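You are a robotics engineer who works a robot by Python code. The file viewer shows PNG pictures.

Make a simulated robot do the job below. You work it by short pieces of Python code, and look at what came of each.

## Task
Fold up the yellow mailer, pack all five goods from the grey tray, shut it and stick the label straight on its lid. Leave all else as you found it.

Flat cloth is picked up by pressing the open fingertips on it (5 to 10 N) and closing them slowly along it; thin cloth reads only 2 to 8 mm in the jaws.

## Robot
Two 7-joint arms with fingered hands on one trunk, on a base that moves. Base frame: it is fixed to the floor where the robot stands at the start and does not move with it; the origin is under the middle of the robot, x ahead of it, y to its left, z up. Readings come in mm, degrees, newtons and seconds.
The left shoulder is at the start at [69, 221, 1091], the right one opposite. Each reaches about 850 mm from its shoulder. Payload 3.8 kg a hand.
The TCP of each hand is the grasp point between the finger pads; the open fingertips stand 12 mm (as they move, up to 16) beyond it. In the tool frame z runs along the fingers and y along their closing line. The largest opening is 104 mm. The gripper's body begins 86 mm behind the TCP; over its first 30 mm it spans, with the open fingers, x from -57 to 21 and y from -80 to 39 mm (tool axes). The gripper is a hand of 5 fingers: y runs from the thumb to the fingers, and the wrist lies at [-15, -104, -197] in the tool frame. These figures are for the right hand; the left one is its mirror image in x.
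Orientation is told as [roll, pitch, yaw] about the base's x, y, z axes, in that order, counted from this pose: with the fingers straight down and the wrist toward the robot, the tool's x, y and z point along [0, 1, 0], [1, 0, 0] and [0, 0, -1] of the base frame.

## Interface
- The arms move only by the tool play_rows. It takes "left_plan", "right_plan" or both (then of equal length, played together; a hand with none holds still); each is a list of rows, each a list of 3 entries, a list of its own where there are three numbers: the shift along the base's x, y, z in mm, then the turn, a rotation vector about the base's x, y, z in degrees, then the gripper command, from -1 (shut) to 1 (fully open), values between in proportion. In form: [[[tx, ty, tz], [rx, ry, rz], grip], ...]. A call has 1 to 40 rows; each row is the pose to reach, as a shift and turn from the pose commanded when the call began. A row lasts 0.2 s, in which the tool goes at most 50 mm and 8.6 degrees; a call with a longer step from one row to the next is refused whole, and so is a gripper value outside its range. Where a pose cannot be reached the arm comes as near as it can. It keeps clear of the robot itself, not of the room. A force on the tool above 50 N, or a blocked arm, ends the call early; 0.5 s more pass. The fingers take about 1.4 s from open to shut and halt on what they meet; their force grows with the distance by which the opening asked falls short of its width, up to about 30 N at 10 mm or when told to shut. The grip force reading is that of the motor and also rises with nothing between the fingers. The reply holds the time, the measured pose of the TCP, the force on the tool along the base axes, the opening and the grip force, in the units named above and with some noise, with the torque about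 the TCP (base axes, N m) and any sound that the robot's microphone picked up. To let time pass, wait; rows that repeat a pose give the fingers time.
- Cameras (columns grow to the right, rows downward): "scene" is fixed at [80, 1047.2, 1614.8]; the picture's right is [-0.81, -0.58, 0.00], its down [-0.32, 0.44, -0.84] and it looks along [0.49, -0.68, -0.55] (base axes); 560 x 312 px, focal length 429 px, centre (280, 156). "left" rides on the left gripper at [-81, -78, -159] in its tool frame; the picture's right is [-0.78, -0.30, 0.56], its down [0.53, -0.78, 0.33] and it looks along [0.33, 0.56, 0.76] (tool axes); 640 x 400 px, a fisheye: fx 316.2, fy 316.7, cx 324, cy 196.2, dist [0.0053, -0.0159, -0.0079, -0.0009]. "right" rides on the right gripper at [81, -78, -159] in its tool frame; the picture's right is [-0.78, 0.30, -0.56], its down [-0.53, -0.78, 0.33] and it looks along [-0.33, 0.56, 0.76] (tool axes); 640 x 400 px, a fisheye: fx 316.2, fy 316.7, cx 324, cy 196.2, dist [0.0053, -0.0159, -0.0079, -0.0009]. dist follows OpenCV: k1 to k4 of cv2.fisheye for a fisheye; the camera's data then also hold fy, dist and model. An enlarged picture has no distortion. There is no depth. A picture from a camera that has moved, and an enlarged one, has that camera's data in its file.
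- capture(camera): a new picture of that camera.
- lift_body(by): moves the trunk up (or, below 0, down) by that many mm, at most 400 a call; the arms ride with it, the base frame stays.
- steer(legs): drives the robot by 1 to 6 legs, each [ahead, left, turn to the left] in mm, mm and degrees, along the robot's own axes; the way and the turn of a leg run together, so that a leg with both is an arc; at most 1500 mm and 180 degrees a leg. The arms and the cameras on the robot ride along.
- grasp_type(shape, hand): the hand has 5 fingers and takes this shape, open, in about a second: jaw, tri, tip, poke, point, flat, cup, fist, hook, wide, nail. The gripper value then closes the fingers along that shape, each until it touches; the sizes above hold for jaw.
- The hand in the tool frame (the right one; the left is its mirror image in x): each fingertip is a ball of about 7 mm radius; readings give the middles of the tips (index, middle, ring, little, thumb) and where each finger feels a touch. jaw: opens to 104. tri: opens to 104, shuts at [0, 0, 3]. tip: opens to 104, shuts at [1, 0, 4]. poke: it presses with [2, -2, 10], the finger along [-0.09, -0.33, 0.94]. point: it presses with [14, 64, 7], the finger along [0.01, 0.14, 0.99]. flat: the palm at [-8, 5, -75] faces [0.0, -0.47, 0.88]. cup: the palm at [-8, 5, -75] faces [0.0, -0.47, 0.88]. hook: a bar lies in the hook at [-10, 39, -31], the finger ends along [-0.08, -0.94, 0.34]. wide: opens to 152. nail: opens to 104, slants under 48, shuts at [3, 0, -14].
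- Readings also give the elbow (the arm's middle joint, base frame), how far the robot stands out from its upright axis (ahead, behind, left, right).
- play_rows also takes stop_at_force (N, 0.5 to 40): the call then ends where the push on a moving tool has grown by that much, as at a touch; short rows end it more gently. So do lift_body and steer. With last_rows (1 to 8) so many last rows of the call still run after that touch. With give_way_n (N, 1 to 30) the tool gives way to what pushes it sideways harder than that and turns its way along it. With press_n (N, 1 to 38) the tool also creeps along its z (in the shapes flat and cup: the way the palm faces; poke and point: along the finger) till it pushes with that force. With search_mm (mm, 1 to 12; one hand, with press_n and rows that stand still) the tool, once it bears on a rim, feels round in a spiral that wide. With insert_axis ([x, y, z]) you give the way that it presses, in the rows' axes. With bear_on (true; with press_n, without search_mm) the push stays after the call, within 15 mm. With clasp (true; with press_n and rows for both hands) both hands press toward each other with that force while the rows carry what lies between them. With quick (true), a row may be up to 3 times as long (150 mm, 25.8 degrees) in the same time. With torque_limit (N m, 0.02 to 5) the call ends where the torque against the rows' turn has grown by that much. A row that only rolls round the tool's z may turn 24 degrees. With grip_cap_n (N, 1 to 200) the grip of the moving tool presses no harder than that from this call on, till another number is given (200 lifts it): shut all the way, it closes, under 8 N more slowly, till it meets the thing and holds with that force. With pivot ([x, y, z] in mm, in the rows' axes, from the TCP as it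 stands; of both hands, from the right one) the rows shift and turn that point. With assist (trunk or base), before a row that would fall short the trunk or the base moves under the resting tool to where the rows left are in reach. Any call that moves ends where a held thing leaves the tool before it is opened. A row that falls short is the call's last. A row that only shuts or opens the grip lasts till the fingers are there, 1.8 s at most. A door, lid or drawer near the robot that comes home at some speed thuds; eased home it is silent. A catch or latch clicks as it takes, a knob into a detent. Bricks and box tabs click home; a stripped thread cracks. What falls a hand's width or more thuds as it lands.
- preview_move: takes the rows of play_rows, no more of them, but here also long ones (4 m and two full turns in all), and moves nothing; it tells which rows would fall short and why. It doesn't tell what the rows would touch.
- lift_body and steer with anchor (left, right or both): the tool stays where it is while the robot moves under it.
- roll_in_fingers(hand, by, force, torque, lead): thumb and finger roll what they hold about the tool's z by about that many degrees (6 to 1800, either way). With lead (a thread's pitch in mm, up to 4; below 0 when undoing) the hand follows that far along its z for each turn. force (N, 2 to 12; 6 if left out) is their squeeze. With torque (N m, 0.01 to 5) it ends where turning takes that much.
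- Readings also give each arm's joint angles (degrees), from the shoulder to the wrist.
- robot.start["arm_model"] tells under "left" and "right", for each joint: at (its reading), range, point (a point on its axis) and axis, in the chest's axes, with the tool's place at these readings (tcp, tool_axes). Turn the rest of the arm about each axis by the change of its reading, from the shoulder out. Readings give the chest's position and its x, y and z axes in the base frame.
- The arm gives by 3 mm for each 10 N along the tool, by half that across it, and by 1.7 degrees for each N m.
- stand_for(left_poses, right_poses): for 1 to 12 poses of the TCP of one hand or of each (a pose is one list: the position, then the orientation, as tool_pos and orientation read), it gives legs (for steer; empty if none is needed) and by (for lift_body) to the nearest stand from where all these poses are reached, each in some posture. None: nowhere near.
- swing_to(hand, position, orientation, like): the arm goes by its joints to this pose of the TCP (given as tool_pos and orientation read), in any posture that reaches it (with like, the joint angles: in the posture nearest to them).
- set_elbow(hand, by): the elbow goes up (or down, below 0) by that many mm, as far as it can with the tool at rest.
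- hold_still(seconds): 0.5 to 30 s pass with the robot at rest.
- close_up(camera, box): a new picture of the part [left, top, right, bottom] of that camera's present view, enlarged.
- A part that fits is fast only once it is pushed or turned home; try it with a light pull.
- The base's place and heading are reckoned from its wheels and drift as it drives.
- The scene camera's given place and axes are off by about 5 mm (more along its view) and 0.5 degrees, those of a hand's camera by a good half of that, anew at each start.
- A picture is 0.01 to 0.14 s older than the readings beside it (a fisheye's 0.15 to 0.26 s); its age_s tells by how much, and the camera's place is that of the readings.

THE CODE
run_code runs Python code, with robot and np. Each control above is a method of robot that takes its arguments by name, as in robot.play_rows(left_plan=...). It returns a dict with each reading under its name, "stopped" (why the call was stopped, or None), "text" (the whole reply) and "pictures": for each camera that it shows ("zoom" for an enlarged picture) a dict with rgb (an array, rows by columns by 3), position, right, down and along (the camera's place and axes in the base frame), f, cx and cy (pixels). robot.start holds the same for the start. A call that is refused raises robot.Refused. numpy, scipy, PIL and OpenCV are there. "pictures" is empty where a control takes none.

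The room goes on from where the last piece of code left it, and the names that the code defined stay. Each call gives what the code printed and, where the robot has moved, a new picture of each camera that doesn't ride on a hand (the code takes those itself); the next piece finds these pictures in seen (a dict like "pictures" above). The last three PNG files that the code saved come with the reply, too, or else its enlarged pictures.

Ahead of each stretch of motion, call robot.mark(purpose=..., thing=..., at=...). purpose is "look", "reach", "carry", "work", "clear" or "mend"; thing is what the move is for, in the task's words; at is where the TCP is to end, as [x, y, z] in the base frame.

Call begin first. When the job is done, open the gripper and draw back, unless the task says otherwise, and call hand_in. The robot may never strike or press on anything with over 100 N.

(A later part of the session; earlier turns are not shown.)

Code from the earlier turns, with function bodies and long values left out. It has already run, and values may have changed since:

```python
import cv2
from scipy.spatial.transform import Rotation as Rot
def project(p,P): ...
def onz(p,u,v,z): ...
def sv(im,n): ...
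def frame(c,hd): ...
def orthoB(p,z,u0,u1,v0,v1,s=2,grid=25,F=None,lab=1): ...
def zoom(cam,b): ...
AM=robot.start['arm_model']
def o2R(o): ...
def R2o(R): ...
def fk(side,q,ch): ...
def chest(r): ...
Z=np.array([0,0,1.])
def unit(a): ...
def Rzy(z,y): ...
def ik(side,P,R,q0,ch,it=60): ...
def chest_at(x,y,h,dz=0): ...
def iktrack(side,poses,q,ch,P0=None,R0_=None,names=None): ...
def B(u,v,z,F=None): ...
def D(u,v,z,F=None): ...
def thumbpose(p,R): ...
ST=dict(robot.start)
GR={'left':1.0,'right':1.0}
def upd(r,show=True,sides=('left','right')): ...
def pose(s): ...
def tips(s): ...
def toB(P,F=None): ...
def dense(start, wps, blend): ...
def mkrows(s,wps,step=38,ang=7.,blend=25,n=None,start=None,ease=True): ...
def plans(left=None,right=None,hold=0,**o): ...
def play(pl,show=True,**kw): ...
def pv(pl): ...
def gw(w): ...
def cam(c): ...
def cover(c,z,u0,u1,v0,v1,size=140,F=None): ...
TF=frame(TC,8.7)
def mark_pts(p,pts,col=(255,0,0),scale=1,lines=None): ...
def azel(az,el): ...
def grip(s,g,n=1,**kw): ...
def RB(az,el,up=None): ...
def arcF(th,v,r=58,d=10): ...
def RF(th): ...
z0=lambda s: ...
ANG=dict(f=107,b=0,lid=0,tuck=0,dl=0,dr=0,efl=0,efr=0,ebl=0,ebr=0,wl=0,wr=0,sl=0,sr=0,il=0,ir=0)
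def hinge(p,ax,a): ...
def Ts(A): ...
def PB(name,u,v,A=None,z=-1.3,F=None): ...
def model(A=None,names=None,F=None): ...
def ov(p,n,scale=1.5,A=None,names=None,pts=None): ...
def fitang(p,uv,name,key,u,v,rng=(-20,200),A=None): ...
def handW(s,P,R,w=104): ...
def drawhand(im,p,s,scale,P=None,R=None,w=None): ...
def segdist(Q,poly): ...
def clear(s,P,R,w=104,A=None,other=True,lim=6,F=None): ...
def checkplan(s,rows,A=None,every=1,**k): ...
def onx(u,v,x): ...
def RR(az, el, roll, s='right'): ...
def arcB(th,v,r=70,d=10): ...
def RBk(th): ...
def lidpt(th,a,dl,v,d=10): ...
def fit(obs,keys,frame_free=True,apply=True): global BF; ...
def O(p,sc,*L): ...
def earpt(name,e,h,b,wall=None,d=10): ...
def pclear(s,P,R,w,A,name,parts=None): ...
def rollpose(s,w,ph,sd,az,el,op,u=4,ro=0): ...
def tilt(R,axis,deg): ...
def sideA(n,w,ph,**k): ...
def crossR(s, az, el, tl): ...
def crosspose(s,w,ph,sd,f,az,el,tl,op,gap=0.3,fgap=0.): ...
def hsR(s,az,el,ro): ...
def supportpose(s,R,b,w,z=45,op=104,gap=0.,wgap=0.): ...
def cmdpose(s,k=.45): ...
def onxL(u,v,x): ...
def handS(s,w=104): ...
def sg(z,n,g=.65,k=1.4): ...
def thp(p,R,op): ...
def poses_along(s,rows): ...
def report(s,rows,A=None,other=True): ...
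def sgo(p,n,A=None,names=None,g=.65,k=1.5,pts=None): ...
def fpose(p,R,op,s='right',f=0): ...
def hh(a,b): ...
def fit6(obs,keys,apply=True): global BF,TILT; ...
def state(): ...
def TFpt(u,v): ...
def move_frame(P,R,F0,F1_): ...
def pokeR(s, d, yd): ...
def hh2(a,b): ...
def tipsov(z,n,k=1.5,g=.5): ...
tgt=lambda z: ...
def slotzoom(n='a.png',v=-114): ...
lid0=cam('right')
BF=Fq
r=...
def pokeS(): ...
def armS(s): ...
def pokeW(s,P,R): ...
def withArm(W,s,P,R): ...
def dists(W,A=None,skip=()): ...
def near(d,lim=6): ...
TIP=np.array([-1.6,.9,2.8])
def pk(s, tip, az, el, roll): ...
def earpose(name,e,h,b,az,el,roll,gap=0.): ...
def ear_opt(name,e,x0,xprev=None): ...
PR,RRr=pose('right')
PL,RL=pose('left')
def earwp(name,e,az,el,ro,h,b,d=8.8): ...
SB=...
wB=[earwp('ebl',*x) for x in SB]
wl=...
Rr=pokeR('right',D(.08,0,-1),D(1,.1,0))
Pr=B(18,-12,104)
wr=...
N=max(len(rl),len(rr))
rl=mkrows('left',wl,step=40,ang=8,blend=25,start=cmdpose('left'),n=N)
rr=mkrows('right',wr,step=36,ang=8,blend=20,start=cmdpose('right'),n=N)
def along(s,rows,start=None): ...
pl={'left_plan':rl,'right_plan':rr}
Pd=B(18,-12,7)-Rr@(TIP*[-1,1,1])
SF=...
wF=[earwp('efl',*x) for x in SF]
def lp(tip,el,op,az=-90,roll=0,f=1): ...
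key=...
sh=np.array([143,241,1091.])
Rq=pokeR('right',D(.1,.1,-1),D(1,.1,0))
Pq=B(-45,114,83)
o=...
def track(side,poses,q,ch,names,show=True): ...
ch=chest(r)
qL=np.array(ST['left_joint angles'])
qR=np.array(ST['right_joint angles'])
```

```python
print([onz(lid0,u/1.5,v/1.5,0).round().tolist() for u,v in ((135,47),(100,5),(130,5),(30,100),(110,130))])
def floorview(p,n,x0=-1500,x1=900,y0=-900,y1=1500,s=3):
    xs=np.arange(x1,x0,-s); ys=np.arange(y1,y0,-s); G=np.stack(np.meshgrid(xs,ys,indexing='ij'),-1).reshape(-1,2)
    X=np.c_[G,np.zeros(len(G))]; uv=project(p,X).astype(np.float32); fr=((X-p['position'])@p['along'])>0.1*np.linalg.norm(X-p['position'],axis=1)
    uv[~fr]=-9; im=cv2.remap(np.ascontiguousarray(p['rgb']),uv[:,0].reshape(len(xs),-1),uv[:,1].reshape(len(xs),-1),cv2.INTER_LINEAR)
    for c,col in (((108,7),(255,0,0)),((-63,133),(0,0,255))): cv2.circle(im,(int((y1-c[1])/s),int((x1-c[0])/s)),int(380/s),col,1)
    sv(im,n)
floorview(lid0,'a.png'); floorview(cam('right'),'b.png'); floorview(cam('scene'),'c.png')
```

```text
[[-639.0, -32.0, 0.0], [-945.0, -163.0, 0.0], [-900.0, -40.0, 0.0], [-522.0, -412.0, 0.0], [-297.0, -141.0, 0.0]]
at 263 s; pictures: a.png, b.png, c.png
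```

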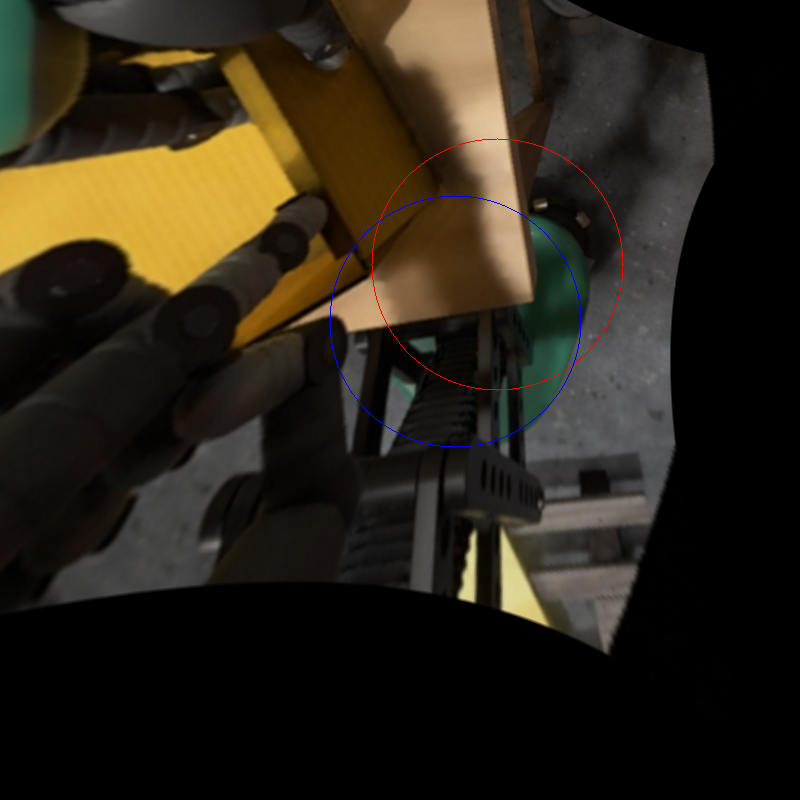

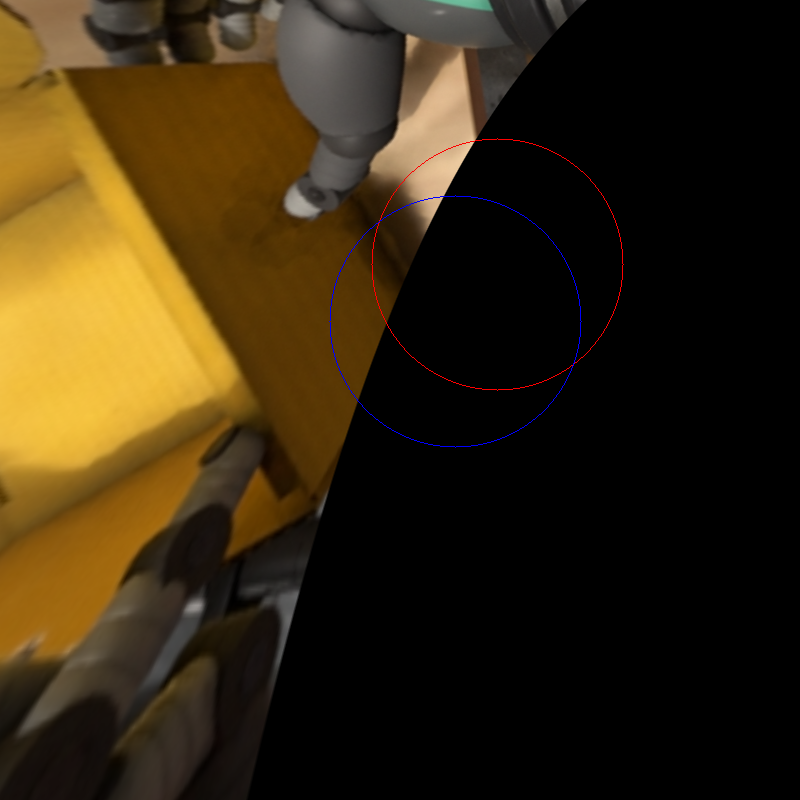

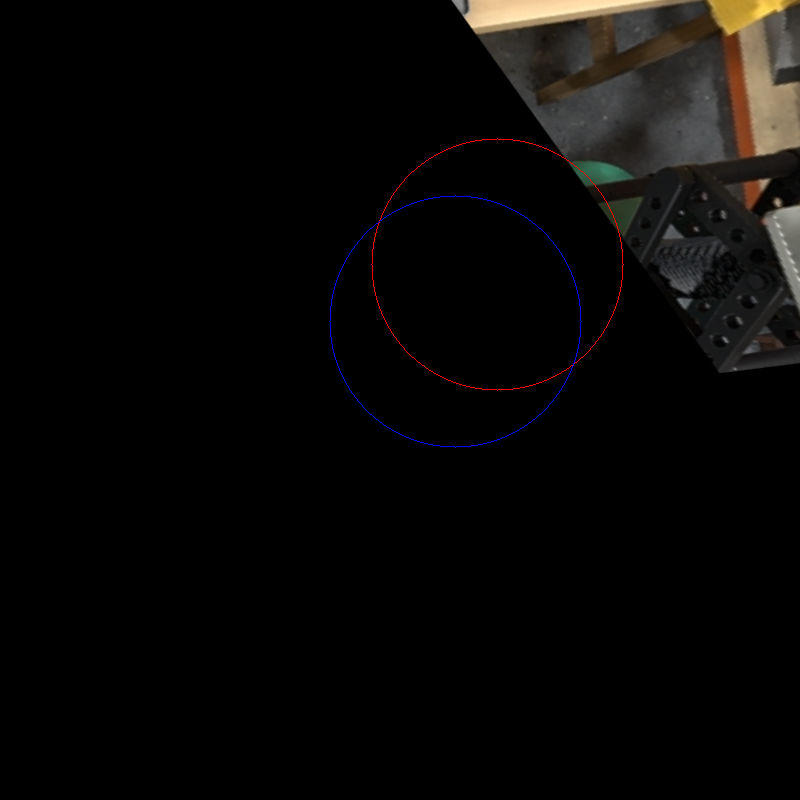

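```python
c2=(ch[0]-100*TF[1]+150*TF[2],ch[1])
track('left',[wl[1]]+[w for n,w in key],qL,c2,['mid']+[n for n,w in key])
track('right',[(Pr,Rr),(Pd,Rr),(Pq,Rq)],qR,c2,['above','floor','strip'])
dv=-100*TF[1]+150*TF[2]; print('drive in box axes',np.round([dv@BF[1],dv@BF[2]]))
wl1=[(PL+Z*30+D(-2,4,0),RL),(B(-40,-90,150),tilt(RL,Z,-22))]
wr1=[(PR+D(10,-6,0),RRr,GR['right']),(PR+D(2,-50,8),RRr,gw(56)),(B(8,-190,128),tilt(Rr,BF[1],22),gw(14))]
rl=mkrows('left',wl1,step=40,ang=8,blend=20,start=cmdpose('left')); rr=mkrows('right',wr1,step=36,ang=8,blend=20,start=cmdpose('right')); N=max(len(rl),len(rr))
rl=mkrows('left',wl1,step=40,ang=8,blend=20,start=cmdpose('left'),n=N); rr=mkrows('right',wr1,step=36,ang=8,blend=20,start=cmdpose('right'),n=N)
for i,(a,b) in enumerate(zip(along('left',rl,cmdpose('left')),along('right',rr,cmdpose('right')))):
    WL=withArm(pokeW('left',*a[:2]),'left',*a[:2]); WR=withArm(handW('right',*b),'right',*b[:2])
    print(i,'L',near(dists(WL),8),'R',near(dists(WR),8),hh2(WL,WR))
for t in (.3,.6,1): print('drive',near(dists((WL[0]+t*dv,WL[1],WL[2])),25),near(dists((WR[0]+t*dv,WR[1],WR[2])),25))
pl={'left_plan':rl,'right_plan':rr}; pv(pl)
```

```text
mid [99, 4, -90, 105, 15, -101, 112] err 0 elb [309, 407, 1080]
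   b0 [75, 43, -79, 92, -17, 1, 126] err 0 elb [201, 577, 991]
   b90 [69, 33, -82, 111, -25, -51, 118] err 0 elb [217, 535, 953]
   b140 [71, 18, -82, 102, -22, -69, 111] err 0 elb [255, 467, 948]
   f0 [64, 29, -98, 127, -48, -81, 110] err 0 elb [210, 515, 923]
   f90 [78, 38, -94, 117, -34, -40, 119] err 0 elb [219, 559, 990]
   f140 [97, 31, -103, 108, -8, -23, 108] err 0 elb [260, 534, 1064]
   lift0 [12, 1, -9, 69, -37, 85, 54] err 0 elb [49, 374, 800]
   lift45 [10, 2, -13, 91, -42, 65, 65] err 0 elb [40, 375, 799]
   lift90 [22, -3, -19, 88, -49, 53, 70] err 0 elb [99, 357, 810]
   r45 [37, 16, -35, 97, -69, 30, 105] err 0 elb [151, 457, 845]
   r90 [66, 27, -60, 97, -99, 31, 159] err 0 elb [229, 515, 947]
   r135 [83, 18, -68, 84, -103, 57, 171] err 0 elb [281, 474, 1011]
   r180 [87, 15, -70, 79, -102, 66, 171] err 0 elb [290, 460, 1028]
   above [86, 71, -72, 106, 82, -34, 10] err 0 elb [245, -312, 1068]
   floor [77, 70, -77, 104, 76, -22, 10] err 0 elb [244, -309, 1046]
   strip [77, 76, -70, 132, 50, -34, 50] err 0 elb [219, -326, 1060]
drive in box axes [-37. 176.]
0 L {'f': (4.2, 'th'), 'efr': (-4.6, 'tip'), 'wr': (-2.0, 'tip'), 'ir': (-8.0, 'tip')} R {'b': (5.4, 'i0'), 'ebr': (5.4, 'i0'), 'wr': (6.6, 'i0'), 'TABLE': (5.1, 'l0')} (67.6, 'tip', 'th0')
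1 L {'ir': (7.6, 'tip')} R {} (89.1, 'tip', 'th0')
2 L {} R {} (94.9, 'tip', 'th0')
3 L {} R {} (94.2, 'tip', 'th1')
4 L {} R {} (91.5, 'tip', 'th1')
5 L {} R {} (88.9, 'tip', 'th1')
6 L {} R {} (87.3, 'tip', 'th1')
7 L {} R {} (86.7, 'tip', 'th1')
8 L {} R {} (83.3, 'cam', 'cam')
drive {} {}
drive {} {}
drive {} {}
rows 9 every row is in reach
left fingertips at the last pose, as now bent (base frame): [[618.0, -76.0, 999.0], [587.0, -60.0, 1038.0], [579.0, -44.0, 1040.0], [576.0, -31.0, 1044.0], [590.0, -76.0, 1035.0]]
right fingertips at the last pose, as now bent (base frame): [[736.0, -116.0, 998.0], [744.0, -128.0, 991.0], [753.0, -141.0, 986.0], [762.0, -158.0, 989.0], [673.0, -154.0, 962.0]]
at 263 s; pictures: scene
```

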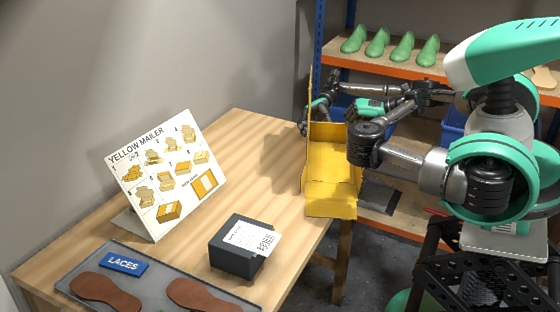

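```python
robot.mark(purpose='clear',thing='locked right wall of the mailer',at=wr1[-1][0].tolist())
r=play(pl); slotzoom('a.png')
robot.mark(purpose='reach',thing='left side of the mailer',at=(pose('left')[0]-100*TF[1]+125*TF[2]).tolist())
r=upd(robot.steer(legs=[[-100,125,0]])); print(r['robot x, y, heading'])
r=upd(robot.grasp_type(shape='poke',hand='right'),show=False); state()
pL=cam('left'); pR=cam('right'); sgo(pL,'b.png'); sgo(pR,'c.png')
```

```text
t 266.2 stopped: None | left joints allow a turn about the tool's z of: [250.0, -80.0] / right joints allow a turn about the tool's z of: [0.0, -160.0]
  L [612.9, -74.3, 998.5] [-9.0, -28.5, 4.7] F [-0.6, -0.2, -0.7] w 0.0 g 0.1 elb [ 432.  283. 1095.] q [102, 6, -86, 112, 26, -94, 96]
  R [705.6, -138.4, 982.4] [29.5, -24.1, 26.4] F [-0.1, -0.7, 0.0] w 14.9 g 0.0 elb [ 324. -469. 1069.] q [75, 81, -61, 108, 118, -31, -5]
t 268.1 stopped: None | 
  L [492.7, 33.7, 997.4] [-9.0, -28.5, 4.7] F [0.7, 0.7, -0.4] w 0.0 g 0.0 elb [ 314.  392. 1097.] q [102, 6, -86, 112, 26, -94, 97]
  R [585.4, -29.9, 982.0] [29.3, -24.1, 26.3] F [0.2, 0.8, 0.6] w 14.9 g 0.1 elb [ 204. -360. 1070.] q [75, 81, -61, 108, 118, -31, -5]
[-5.9, 117.8, 8.5]
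left [[-88.5, 60.9, 142.6], [-102.1, 89.8, 182.3], [-101.9, 108.6, 185.3], [-97.2, 120.8, 189.7], [-107.6, 74.9, 180.0]]
  F(box axes) [-0.2  0.3  0.3]
right [[-28.3, -34.2, 127.5], [-57.8, -63.7, 154.9], [-62.4, -83.2, 155.6], [-64.1, -97.5, 151.8], [-20.7, -21.9, 185.0]]
  F(box axes) [-0.8 -0.2  0.2]
at 270 s; pictures: scene, a.png, b.png, c.png
```

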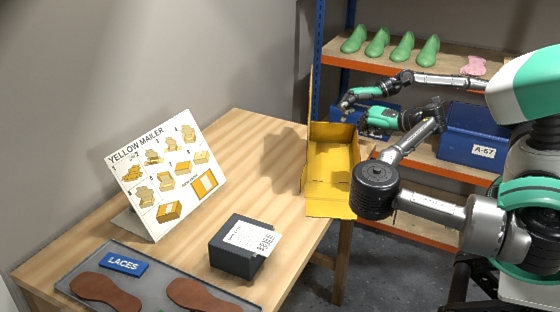

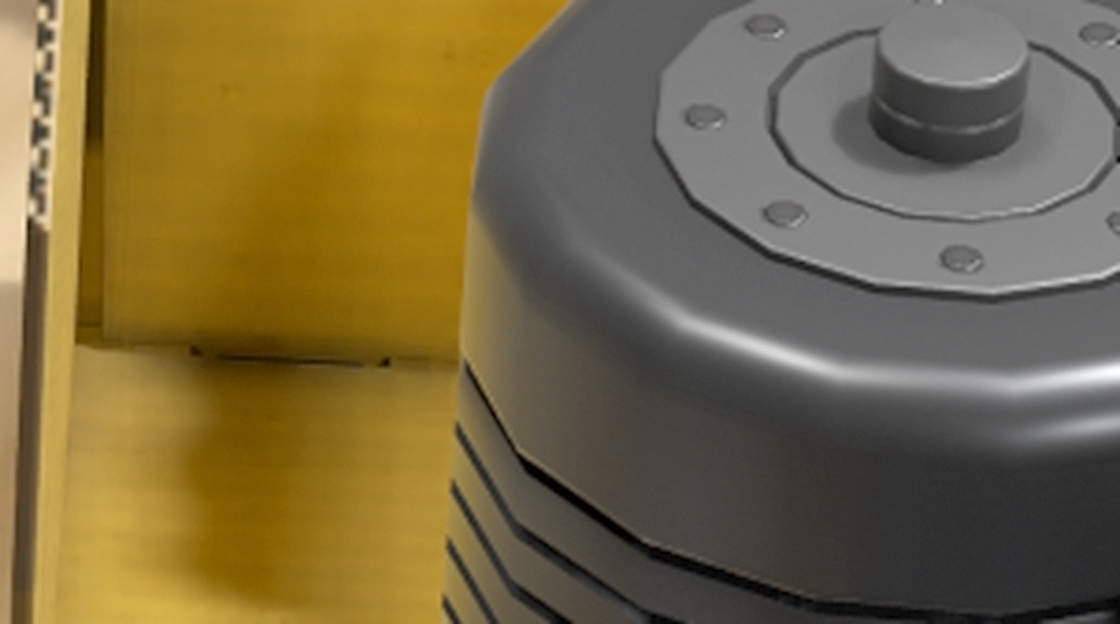

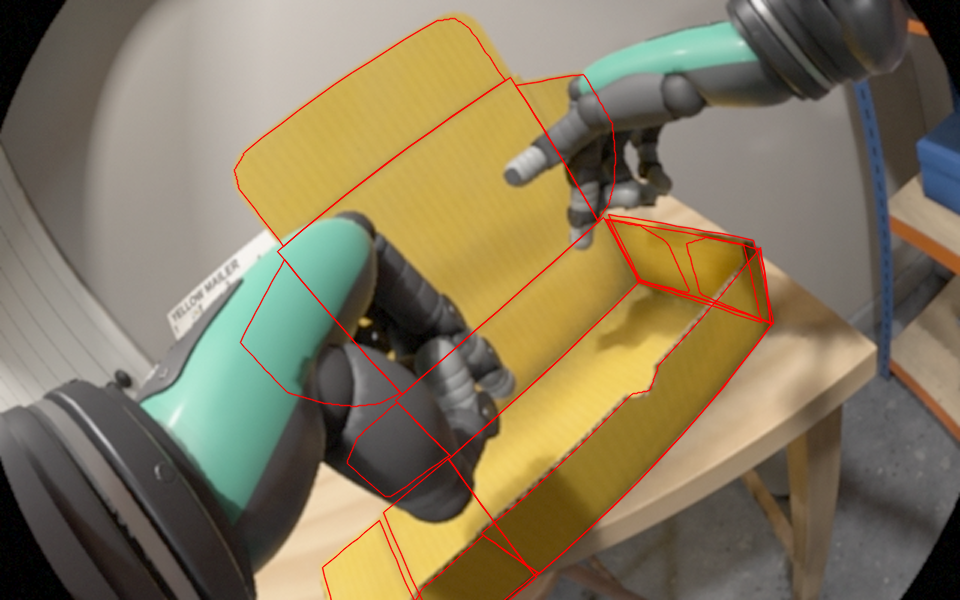

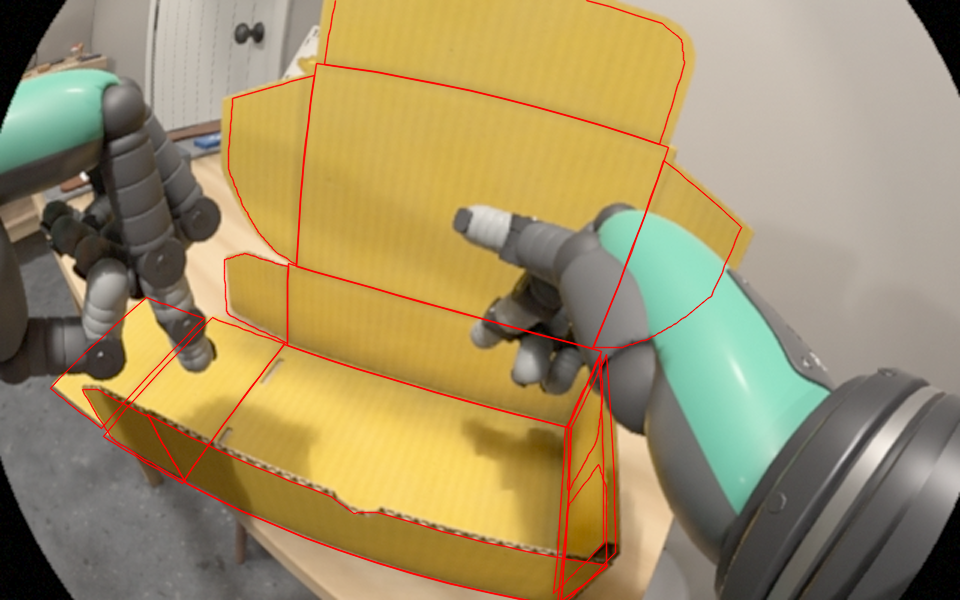

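```python
ANG.update(lid=3,b=86,f=84,ebl=-7)
PR,RRr=pose('right'); PL,RL=pose('left')
Rr=pokeR('right',D(-.04,0,-1),D(1,.1,0)); TR=TIP*[-1,1,1]
Pd=B(22,-14,7)-Rr@TR
wr=[(B(12,-16,104)-Rr@TR,Rr,None),(Pd+Z*5,Rr,None)]
wl=[pk('left',B(-30,150,135),-65,-65,45),pk('left',B(50,220,108),-92,-55,55),pk('left',B(114,196,70),-112,-50,60),wB[0]]
def both(wl,wr,**o):
    rl=mkrows('left',wl,**o); rr=mkrows('right',wr,**o); N=max(len(rl),len(rr))
    return {'left_plan':mkrows('left',wl,n=N,**o),'right_plan':mkrows('right',wr,n=N,**o)}
pl=both(wl,wr,step=40,ang=8,blend=25)
def HW(s,P,R,w):
    W=pokeW(s,P,R) if ST[s+'_shape']=='poke' else handW(s,P,R,w)
    return withArm(W,s,P,R)
def chk(pl,A=None,lim=8,starts={}):
    al={s:along(s,pl[s+'_plan'],starts.get(s)) if s+'_plan' in pl else None for s in ('left','right')}
    n=len(list(pl.values())[0])
    for i in range(n):
        W={s:HW(s,*(al[s][i] if al[s] else (*pose(s),ST[s+'_width']))) for s in al}
        o={s:near(dists(W[s],A),lim) for s in al if al[s]}; h=hh2(W['left'],W['right'])
        if any(o.values()) or h[0]<25: print(i,o,h if h[0]<25 else '')
    t=robot.preview_move(**pl)['text'].split('\n')[0]; print(n,'rows:',t); return t.startswith('every')
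if chk(pl):
    robot.mark(purpose='reach',thing='back-left ear and floor of the mailer',at=wB[0][0].tolist())
    r=play(pl)
    robot.mark(purpose='work',thing='hold the mailer down',at=Pd.tolist())
    r=play({'right_plan':[[[0,0,0],[0,0,0],GR['right']]]*5},press_n=18,bear_on=True); state()
    pL=cam('left'); pR=cam('right'); sgo(pL,'b.png'); sgo(pR,'c.png')
```

```text
9 {'left': {'ebl': (0.6, 'th')}, 'right': {'base': (4.5, 'tip'), 'TABLE': (7.0, 'tip')}} 
10 rows: every row is in reach
t 272.3 stopped: None | left joints allow a turn about the tool's z of: [110.0, -200.0] / right joints allow a turn about the tool's z of: [170.0, -160.0]
  L [606.4, 220.0, 899.9] [-47.6, -33.6, -5.1] F [-0.7, -0.9, -0.5] w 0.0 g 0.0 elb [190. 564. 992.] q [73, 47, -77, 94, -19, 4, 127]
  R [627.7, 17.5, 868.2] [5.6, -17.0, 36.1] F [1.2, 0.2, -0.3] w 0.0 g 0.1 elb [ 272. -316. 1036.] q [77, 63, -70, 102, 73, -35, 13]
t 273.8 stopped: None | right joints allow a turn about the tool's z of: [170.0, 0.0]
  L [604.4, 218.9, 901.2] [-47.6, -33.8, -4.9] F [0.7, 1.0, 0.6] w 0.0 g 0.0 elb [190. 566. 990.] q [73, 47, -77, 94, -19, 4, 126]
     left_mean force [0.04, 0.05, -0.29]
  R [627.7, 18.5, 860.9] [5.7, -17.8, 36.2] F [-2.9, -3.3, 19.4] w 0.0 g 0.1 elb [ 270. -318. 1031.] q [75, 63, -70, 102, 72, -33, 13]
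     right_mean force [-0.41, -0.95, 10.79]
     right_touch [[3.1, -8.2, 7.3], None, None, None, None]
left [[98.3, 165.7, 47.7], [111.0, 212.1, 66.7], [120.1, 226.4, 58.3], [130.5, 235.0, 55.0], [99.8, 202.3, 72.6]]
  F(box axes) [1.1 0.5 0.6]
right [[9.5, -12.2, 5.4], [2.8, -31.2, 49.4], [0.1, -48.1, 54.5], [-1.6, -60.9, 58.3], [14.1, -4.4, 48.9]]
  F(box axes) [-4.2 -1.4 19.4]
  touch 0 [ 13.6 -12.2  -1.7]
at 274 s; pictures: scene, b.png, c.png
```

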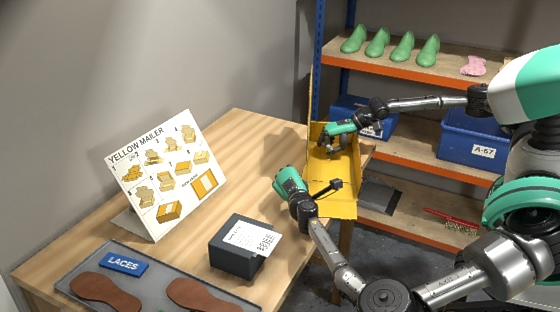

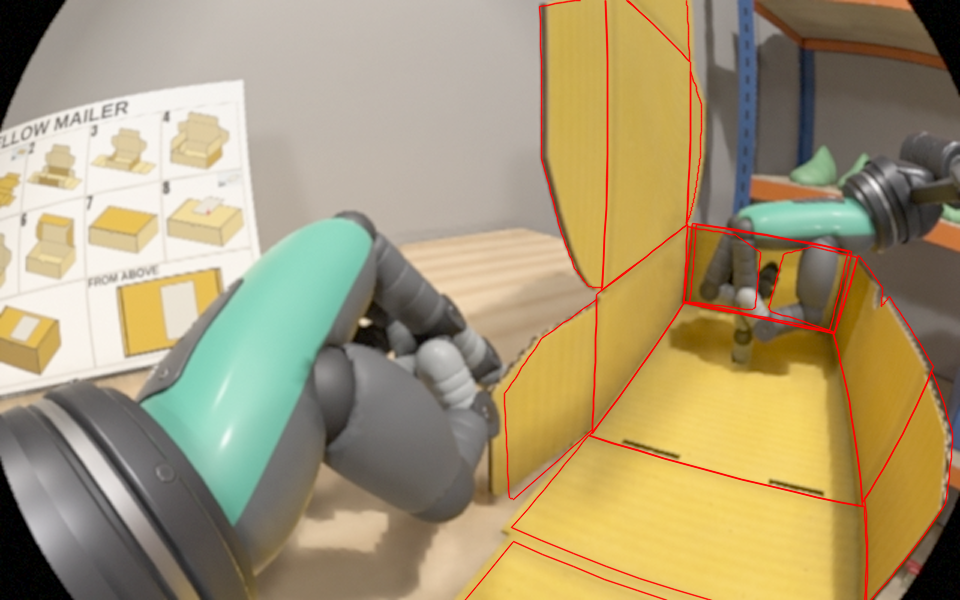

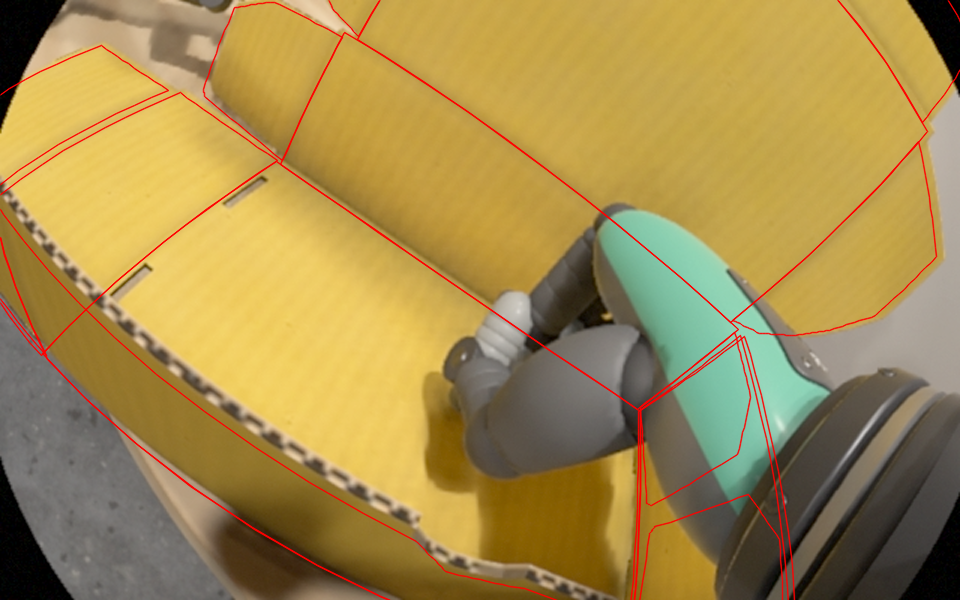

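```python
SB[-1]=(139,-65,-56,43,54,48); wB=[earwp('ebl',*x) for x in SB]
SF[-1]=(139,-94,-68,25,49,47); SF[0]=(-14,-58,-49,25,48,50); wF=[earwp('efl',*x) for x in SF]
pl1=plans(left=wB[1:],step=22,ang=7,blend=6,hold=1)
ok=chk(pl1,dict(ANG,ebl=170),lim=4)
if ok:
    robot.mark(purpose='work',thing='back-left ear',at=wB[-1][0].tolist())
    r=play(pl1); state(); pR=cam('right'); sgo(pR,'a.png',dict(ANG,ebl=139),k=1.2)
    ANG['ebl']=77
    wl=[pk('left',B(22,122,92),-66,-58,40),pk('left',B(-60,170,100),-60,-55,28),pk('left',B(-104,168,78),-58,-50,25),wF[0]]
    pl2=plans(left=wl,step=36,ang=8,blend=18)
    if chk(pl2,lim=5):
        robot.mark(purpose='reach',thing='front-left ear',at=wF[0][0].tolist())
        r=play(pl2); state(); pL=cam('left'); pR=cam('right'); sgo(pL,'b.png'); sgo(pR,'c.png')
```

```text
9 rows: every row is in reach
t 277.0 stopped: None | left joints allow a turn about the tool's z of: [360.0, -130.0]
  L [596.5, 120.3, 907.3] [-36.2, -41.5, 24.6] F [-0.6, 0.2, 0.0] w 0.0 g 0.2 elb [244. 464. 944.] q [69, 22, -80, 105, -23, -67, 110]
     left_touch [[-5.1, 3.5, 10.3], None, None, None, None]
  R [626.7, 16.2, 861.1] [5.7, -17.9, 36.2] F [-4.1, -3.0, 18.0] w 0.0 g 0.0 elb [ 269. -316. 1031.] q [75, 63, -70, 102, 72, -33, 13]
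     right_touch [[3.2, 0.7, 9.0], None, None, None, None]
left [[43.1, 84.9, 52.3], [23.9, 125.4, 76.1], [23.7, 143.5, 70.2], [27.3, 156.8, 69.4], [19.4, 110.3, 77.9]]
  F(box axes) [-0.4  0.5  0. ]
  touch 0 [49.3 77.4 52.2]
right [[14.9, -14.0, 4.8], [0.7, -32.7, 49.6], [-2.0, -49.6, 54.7], [-3.8, -62.4, 58.5], [12.9, -5.1, 47.9]]
  F(box axes) [-5.1 -0.5 18. ]
  touch 0 [ 20.5 -12.5  -0.4]
0 {'left': {'ebl': (-3.0, 'm')}} 
8 rows: every row is in reach
t 279.9 stopped: None | left joints allow a turn about the tool's z of: [210.0, -110.0]
  L [431.5, 115.5, 899.0] [-33.2, -54.0, 14.8] F [0.4, -0.4, -1.2] w 0.0 g 0.0 elb [193. 510. 919.] q [61, 34, -96, 131, -50, -78, 109]
  R [627.2, 18.0, 860.6] [5.6, -17.9, 36.2] F [-1.0, -0.4, 17.2] w 0.0 g 0.1 elb [ 269. -315. 1030.] q [75, 63, -70, 102, 72, -33, 13]
     right_touch [[2.1, -1.3, 7.9], None, None, None, None]
left [[-102.2, 163.5, 43.4], [-120.2, 207.5, 63.1], [-116.7, 225.3, 57.5], [-111.4, 238.1, 57.6], [-127.6, 193.0, 65.3]]
  F(box axes) [ 0.1 -0.5 -1.2]
right [[14.1, -12.4, 4.5], [2.1, -31.3, 49.1], [-0.7, -48.2, 54.2], [-2.5, -61.0, 58.1], [13.5, -4.0, 46.8]]
  F(box axes) [-1.1  0.2 17.2]
  touch 0 [ 19.8 -12.6  -0.6]
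at 280 s; pictures: scene, a.png, b.png, c.png
```

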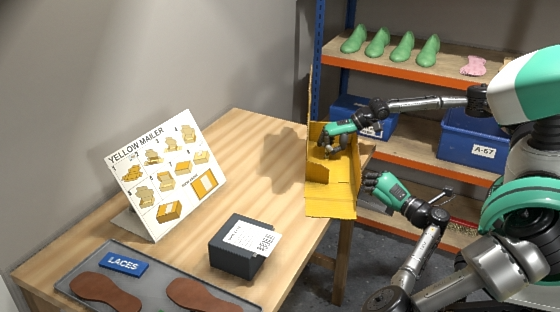

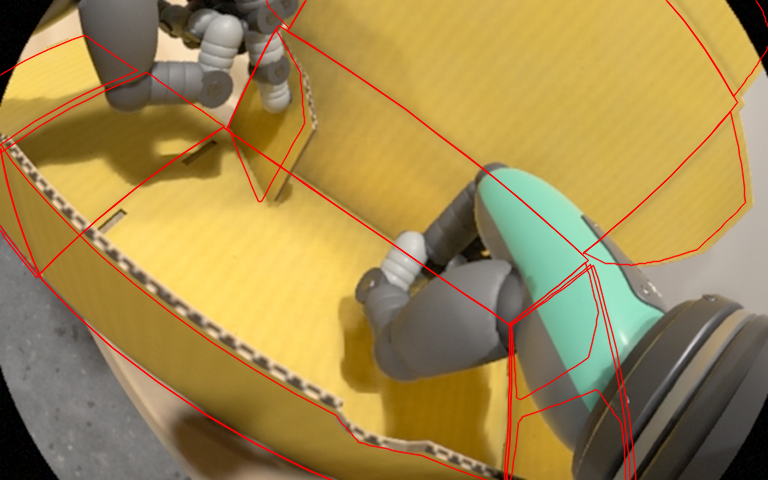

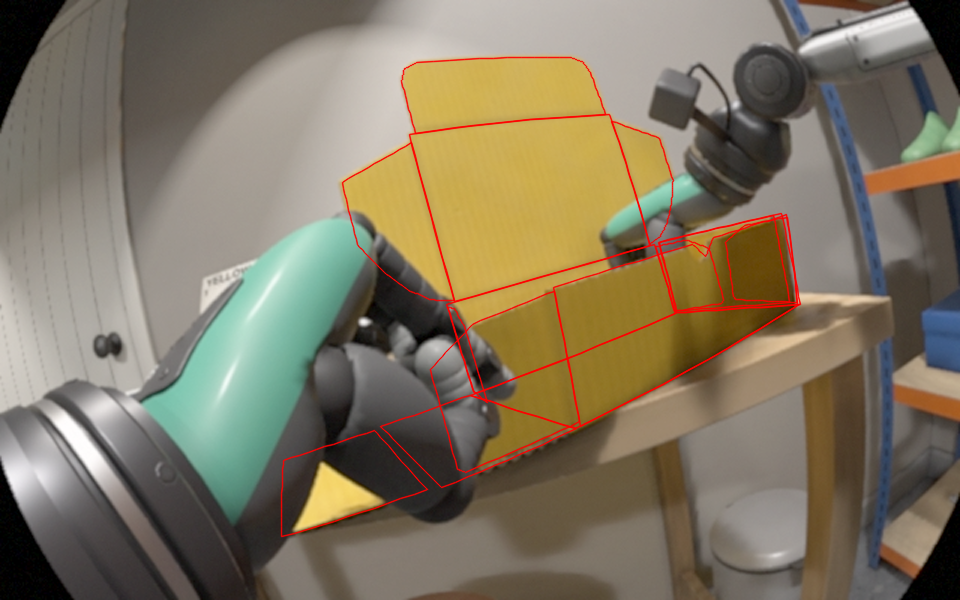

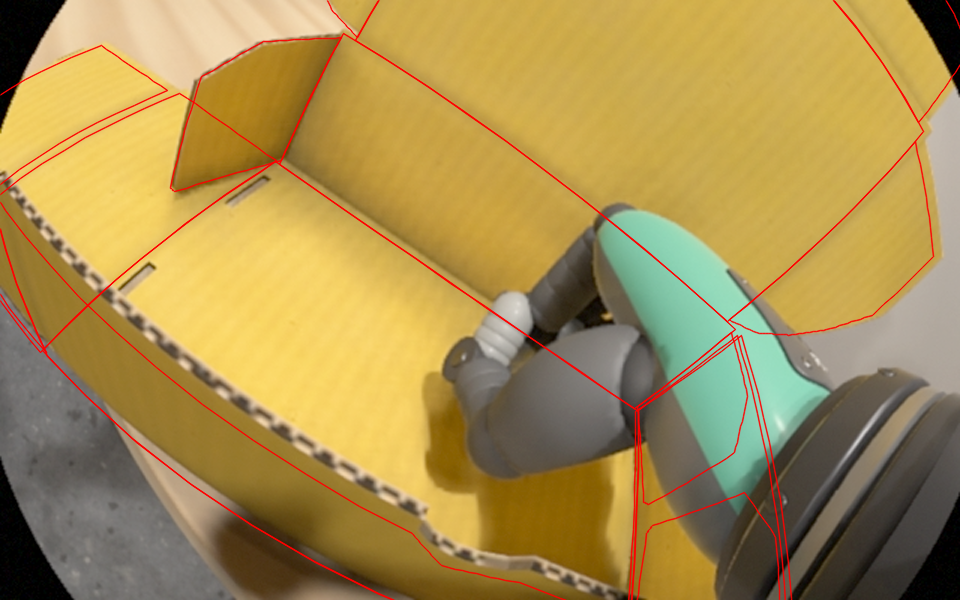

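```python
ANG['f']=86; SF[-1]=(138,-94,-68,25,49,47); wF=[earwp('efl',*x) for x in SF]
pl1=plans(left=wF[1:],step=22,ang=7,blend=6,hold=1)
if chk(pl1,dict(ANG,efl=170),lim=4):
    robot.mark(purpose='work',thing='front-left ear',at=wF[-1][0].tolist())
    r=play(pl1); state(); pR=cam('right'); sgo(pR,'a.png',dict(ANG,efl=138),k=1.2)
    ANG['efl']=76
    Rl0=RR(-90,-8,0,'left')
    wl=[pk('left',B(-38,135,95),-92,-60,18),(B(-62,250,70),RR(-90,-22,6,'left')),(B(-66,305,15),Rl0)]
    pl2=plans(left=wl,step=38,ang=8,blend=25)
    if chk(pl2,lim=5):
        robot.mark(purpose='reach',thing='left side wall of the mailer',at=wl[-1][0].tolist())
        r=play(pl2,show=False)
        print(near(dists(withArm(handW('left',*pose('left'),104),'left',*pose('left'))),20))
        r=upd(robot.grasp_type(shape='jaw',hand='left')); GR['left']=1; state(); pL=cam('left'); pR=cam('right'); sgo(pL,'b.png'); sgo(pR,'c.png')
```

```text
9 rows: every row is in reach
t 282.3 stopped: None | left joints allow a turn about the tool's z of: [310.0, -150.0]
  L [522.1, 79.8, 906.0] [-17.0, -38.8, -32.7] F [-0.5, 0.2, 0.7] w 0.0 g 0.0 elb [ 251.  530. 1064.] q [97, 36, -103, 111, -9, -21, 107]
     left_touch [[-6.9, 5.9, 8.8], None, None, None, None]
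  R [627.7, 18.3, 860.6] [5.6, -17.9, 36.2] F [-1.9, -0.3, 18.6] w 0.0 g 0.1 elb [ 271. -317. 1030.] q [75, 63, -70, 102, 72, -33, 13]
     right_touch [[1.2, -2.1, 8.3], None, None, None, None]
left [[-41.1, 84.3, 52.2], [-33.6, 126.9, 83.5], [-20.4, 140.4, 82.4], [-8.6, 147.2, 85.1], [-48.1, 119.1, 82.8]]
  F(box axes) [-0.3  0.4  0.7]
  touch 0 [-44.7  79.1  51.2]
right [[14.7, -12.4, 4.5], [2.7, -31.3, 49.1], [-0.1, -48.2, 54.2], [-1.9, -61.0, 58.1], [14.1, -3.9, 46.8]]
  F(box axes) [-1.8  0.7 18.6]
  touch 0 [ 19.9 -13.5  -1.3]
0 {'left': {'efl': (-0.4, 'm')}} 
8 rows: every row is in reach
{}
t 285.7 stopped: None | 
  L [390.0, 252.0, 868.5] [0.3, -81.8, -60.0] F [-0.8, 0.3, -0.9] w 97.0 g 0.1 elb [-22. 488. 842.] q [0, 32, -13, 107, -24, 57, 63]
  R [626.9, 18.1, 861.0] [5.6, -17.9, 36.2] F [-2.3, -0.7, 18.0] w 0.0 g 0.1 elb [ 271. -317. 1030.] q [75, 63, -70, 102, 72, -33, 13]
     right_touch [[2.0, -2.2, 8.7], None, None, None, None]
left [[-72.5, 292.9, 69.9], [-55.7, 294.3, 71.5], [-39.9, 297.3, 66.1], [-23.2, 313.8, 64.3], [-67.1, 311.0, -41.0]]
  F(box axes) [-0.5  0.7 -0.9]
right [[13.9, -12.1, 4.9], [1.9, -31.1, 49.5], [-0.9, -47.9, 54.6], [-2.7, -60.8, 58.5], [13.3, -3.7, 47.2]]
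  F(box axes) [-2.3  0.6 18. ]
  touch 0 [ 19.  -12.5  -1.2]
at 287 s; pictures: scene, a.png, b.png, c.png
```

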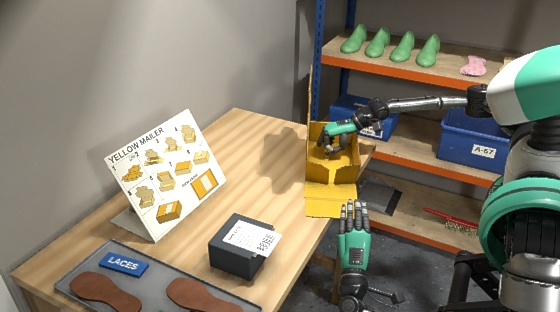

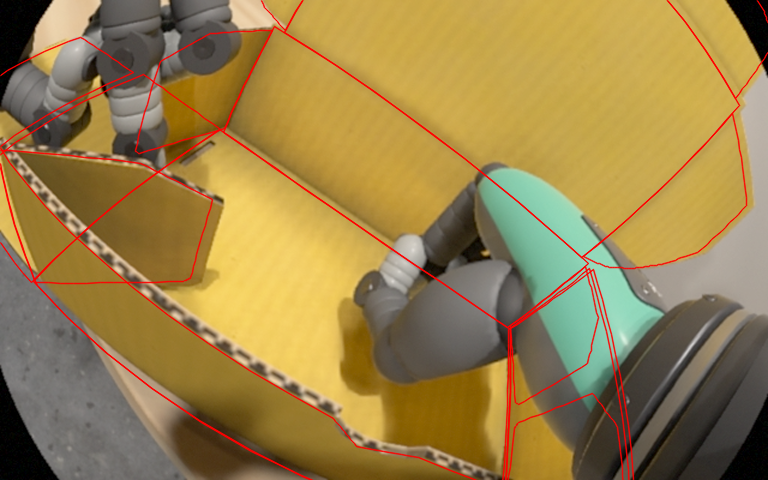

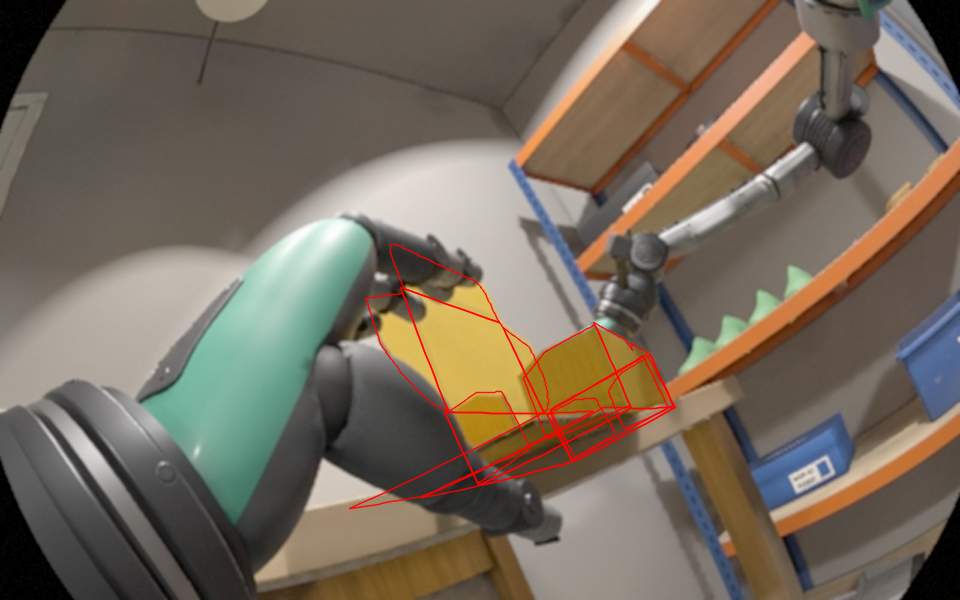

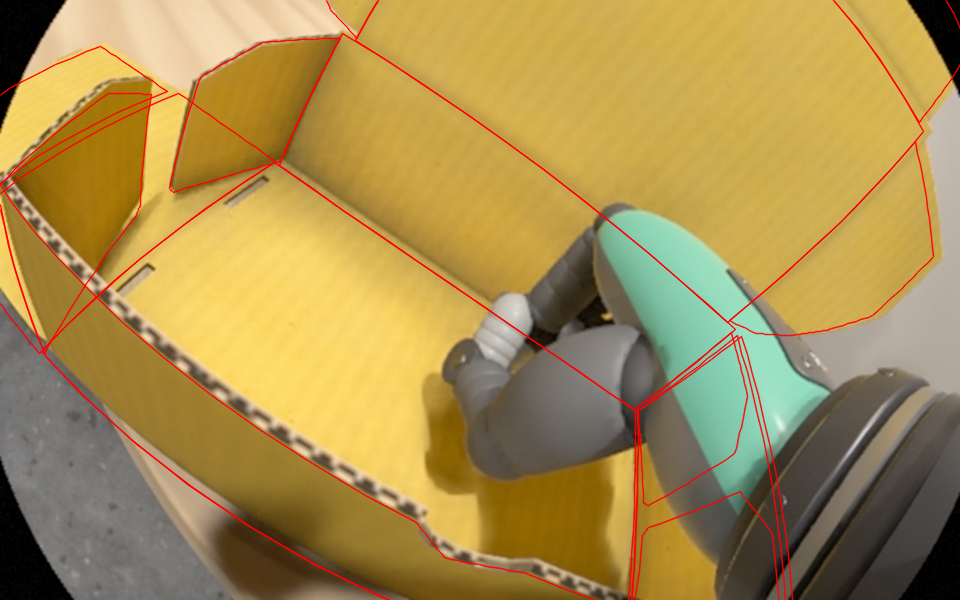

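```python
pR=cam('right')
obs=O(pR,1.5,('efl',-143.5,162,110,81),('efl',-130,186,151,78),('efl',-78.5,185,141,210),('f',-149,117,5,176),('f',-149,11,425,510),('f',-149,-11,531,565),('ebl',143.5,162,263,42),('ebl',130,186,198,77),('ebl',78.5,185,174,191),('b',149.5,117,342,34),('base',54.5,114.3,267,179,0),('base',23.5,114.3,228,205,0),('base',-23.5,114.3,153,265,0),('il',68.5,274.5,103,44,0),('lid',294,-110,930,130))
fit(obs,['f','b','efl','ebl','lid'],apply=True)
def rollL(w,ph,sd,zt,u0,op=None,el=None,gap=0.):
    A=sideA('l',w,ph,efl=max(ANG['efl'],min(90,w)),ebl=max(ANG['ebl'],min(90,w)))
    d=8.8
    for _ in range(6):
        F_=toB(PB('il',0,202+sd,A,z=-1.3-d))
        if op is None:
            T_=toB(PB('wl',0,120+zt,A,z=-1.3-9)); dv,dz=F_[1]-T_[1],F_[2]-T_[2]
            o=np.hypot(dv,dz)-14; e=np.degrees(np.arctan2(dv,dz))+np.degrees(np.arctan2(1.5,o+14))
        else: o,e=op,el
        R=RR(-90,0,0,'left'); R=tilt(R,BF[1],-e); P=B(u0+11,F_[1],F_[2])-R@np.array([11,o/2+7,4])
        c=pclear('left',P,R,o,A,'il',('i','m','r','l')); d+=gap-c
    return P,R,gw(o),A,round(o),round(e)
LIFT=[(0,0,36,-56,104,8),(15,0,36,-56,104,8),(35,0,34,-55,104,8),(55,0,34,-52,100,7),(75,0,36,-48,92,4)]
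for w,ph,sd,u0,op,el in LIFT:
    P,R,g,A,o,e=rollL(w,ph,sd,0,u0,op,el); print(w,ph,o,e,toB(P),near(dists(HW('left',P,R,o),A),10))
ROLL=[(90,0,42,30,-44),(90,22,42,32,-34),(90,45,42,35,-16),(90,68,42,38,0),(90,90,42,40,8),(90,112,42,41,12),(90,135,42,41,14),(90,157,42,39,15),(90,178,42,35,15)]
for w,ph,sd,zt,u0 in ROLL:
    P,R,g,A,o,e=rollL(w,ph,sd,zt,u0); W=HW('left',P,R,o); print(w,ph,o,e,toB(P),near(dists(W,A),8),hh2(W,HW('right',*pose('right'),0)))
```

```text
frame [607.6  24.4  30.9] {'f': np.float64(83.8), 'b': np.float64(88.1), 'efl': np.float64(73.1), 'ebl': np.float64(74.4), 'lid': np.float64(3.7)} res mm [1.8 2.4 4.8 0.7 0.3 1.1 0.8 1.  1.1 0.7 0.9 1.3 0.2 0.8 2.3]
0 0 104 8 [-56.  233.7 -71.6] {'il': (0.0, 'm1'), 'TABLE': (2.0, 'l0')}
15 0 104 8 [-56.  232.  -38.3] {'il': (0.1, 'm0')}
35 0 104 8 [-55.  215.7  -0.9] {'il': (-0.1, 'i0')}
55 0 100 7 [-52.  190.8  31.6] {'il': (0.0, 'i0'), 'TABLE': (4.9, 'p31')}
75 0 92 4 [-48.  159.3  57.3] {'il': (-0.0, 'i0'), 'TABLE': (-0.2, 'th0')}
90 0 80 1 [-44.  132.1  75.6] {'efl': (3.2, 'th0'), 'wl': (0.2, 'th0'), 'il': (-0.0, 'i0'), 'TABLE': (-2.1, 'fl1')} (83.2, 'i0', 'cam')
90 22 80 -10 [-34.  123.3  77.3] {'efl': (3.2, 'th0'), 'wl': (0.2, 'th0'), 'il': (-0.0, 'i0'), 'TABLE': (-0.4, 'wr0')} (76.7, 'i0', 'cam')
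90 45 76 -22 [-16.  114.5  76.1] {'efl': (3.3, 'th0'), 'wl': (0.3, 'th0'), 'il': (0.1, 'm0')} (82.0, 'i0', 'cam')
90 68 68 -35 [ -0.  107.5  71.9] {'efl': (6.3, 'th0'), 'ebl': (4.9, 'th0'), 'wl': (0.1, 'th0'), 'il': (-0.1, 'i0')} (74.3, 'm0', 'i')
90 90 60 -48 [  8.  103.4  65.4] {'ebl': (3.2, 'th0'), 'wl': (0.2, 'th0'), 'il': (0.0, 'i0')} (64.5, 'm0', 'i')
90 112 50 -60 [ 12.  102.4  57.7] {'lid': (7.3, 'l2'), 'dl': (4.7, 'p30'), 'ebl': (3.2, 'th0'), 'wl': (0.2, 'th0'), 'il': (-0.0, 'm0')} (61.6, 'm1', 'i')
90 135 38 -74 [ 14.  104.6  49.4] {'lid': (4.0, 'l2'), 'dl': (2.8, 'p30'), 'ebl': (3.0, 'th0'), 'wl': (0.0, 'th0'), 'il': (-0.1, 'i0')} (57.9, 'm2', 'i')
90 157 26 -85 [ 15.  109.6  42. ] {'lid': (2.0, 'p30'), 'dl': (2.1, 'p31'), 'ebl': (3.4, 'th0'), 'wl': (0.4, 'th0'), 'il': (0.2, 'm0')} (59.0, 'm2', 'i')
90 178 11 -88 [ 15.  116.5  36.6] {'lid': (2.2, 'p30'), 'dl': (2.2, 'p30'), 'ebl': (3.1, 'th0'), 'wl': (0.1, 'th0'), 'il': (-0.2, 'l0')} (68.3, 'm2', 'i')
at 289 s; pictures: none, as the robot has not moved
```

```python
BF=frame((603.5,22.2),30.5); ANG.update(f=84,b=87,efl=75,ebl=76,lid=3.5)
LIFT=[(0,0,38,-61,104,8),(15,0,36,-61,104,8),(35,0,34,-60,102,8),(55,0,35,-59,94,7),(75,0,38,-58,82,4)]
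ROLL=[(90,0,42,30,-55),(90,22,42,32,-48),(90,45,42,35,-28),(90,68,42,38,-8),(90,90,42,40,3),(90,112,42,41,7),(90,135,42,41,8),(90,157,42,39,8),(90,178,42,36,8)]
wLift=[]
for w,ph,sd,u0,op,el in LIFT:
    P,R,g,A,o,e=rollL(w,ph,sd,0,u0,op,el); wLift.append((P,R,g)); print(w,ph,o,e,toB(P),near(dists(HW('left',P,R,o),A),10))
wRoll=[]
for w,ph,sd,zt,u0 in ROLL:
    P,R,g,A,o,e=rollL(w,ph,sd,zt,u0); wRoll.append((P,R,g)); W=HW('left',P,R,o); print(w,ph,o,e,toB(P),near(dists(W,A),8))
P0,R0,_=wLift[0]
app=[(B(-63,308,-76),tilt(R0,BF[1],2),1),(P0-Z*7+D(0,12,0),R0,1)]
pl=plans(left=app+wLift[1:]+wRoll[:2],step=30,ang=7,blend=10)
for i,(P,R,w) in enumerate(along('left',pl['left_plan'])):
    d=dists(HW('left',P,R,w),dict(ANG,wl=0,sl=0,il=0)); print(i,toB(P+R@np.array([11,w/2+7,4])),round(w),{k:v for k,v in near(d,7).items() if k in('TABLE','il') })
pv(pl)
```

```text
0 0 104 8 [-61.  235.7 -71.6] {'il': (0.0, 'm1')}
15 0 104 8 [-61.  232.  -38.3] {'il': (0.1, 'i0')}
35 0 102 8 [-6.000e+01  2.159e+02  1.000e-01] {'il': (-0.1, 'i0')}
55 0 94 7 [-59.  191.7  35.4] {'il': (-0.0, 'i0')}
75 0 82 4 [-58.  160.1  64.1] {'il': (-0.0, 'i0')}
90 0 80 1 [-55.  132.1  75.6] {'efl': (3.2, 'th0'), 'wl': (0.2, 'th0'), 'il': (-0.0, 'i0')}
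90 22 80 -10 [-48.  123.3  77.3] {'efl': (3.2, 'th0'), 'wl': (0.2, 'th0'), 'il': (-0.0, 'i0')}
90 45 76 -22 [-28.  114.5  76.1] {'efl': (3.3, 'th0'), 'wl': (0.3, 'th0'), 'il': (0.1, 'm0')}
90 68 68 -35 [ -8.  107.5  71.9] {'efl': (3.2, 'th0'), 'wl': (0.1, 'th0'), 'il': (-0.1, 'i0')}
90 90 60 -48 [  3.  103.4  65.4] {'ebl': (4.1, 'th0'), 'wl': (0.2, 'th0'), 'il': (0.0, 'i0')}
90 112 50 -60 [  7.  102.4  57.7] {'ebl': (3.2, 'th0'), 'wl': (0.2, 'th0'), 'il': (-0.0, 'i0')}
90 135 38 -74 [  8.  104.6  49.4] {'ebl': (3.0, 'th0'), 'wl': (0.0, 'th0'), 'il': (-0.1, 'i0')}
90 157 26 -85 [  8.  109.6  42. ] {'ebl': (3.4, 'th0'), 'wl': (0.4, 'th0'), 'il': (0.2, 'i0')}
90 178 11 -90 [  8.  116.4  37.2] {'ebl': (3.1, 'th0'), 'wl': (0.1, 'th0'), 'il': (-0.1, 'i0')}
0 [-55.7 296.6  58.4] 104 {}
1 [-54.2 301.9  29.2] 104 {}
2 [-52.8 307.2  -0.4] 104 {}
3 [-51.4 293.7 -17.7] 104 {}
4 [-50.4 264.9 -19. ] 104 {}
5 [-50.  245.1  -2. ] 104 {'il': (-9.2, 'm1')}
6 [-49.9 234.1  25.7] 104 {'il': (-1.2, 'i3')}
7 [-49.2 222.4  52.4] 102 {}
8 [-48.4 205.8  75.5] 98 {'il': (-7.9, 'th3')}
9 [-47.7 185.4  95.3] 91 {'il': (-11.0, 'th2')}
10 [-46.9 160.7 111. ] 83 {'il': (-19.6, 'cuff')}
11 [-43.8 131.1 121.5] 80 {'il': (-26.2, 'fl1')}
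12 [-39.2 116.7 122.9] 80 {'il': (-9.6, 'fl1')}
13 [-37.  111.1 122.8] 80 {'il': (-0.5, 'fl1')}
rows 14 every row is in reach
left fingertips at the last pose, as now bent (base frame): [[503.0, 89.0, 986.0], [518.0, 96.0, 987.0], [531.0, 107.0, 989.0], [534.0, 132.0, 989.0], [497.0, 110.0, 872.0]]
at 292 s; pictures: scene
```

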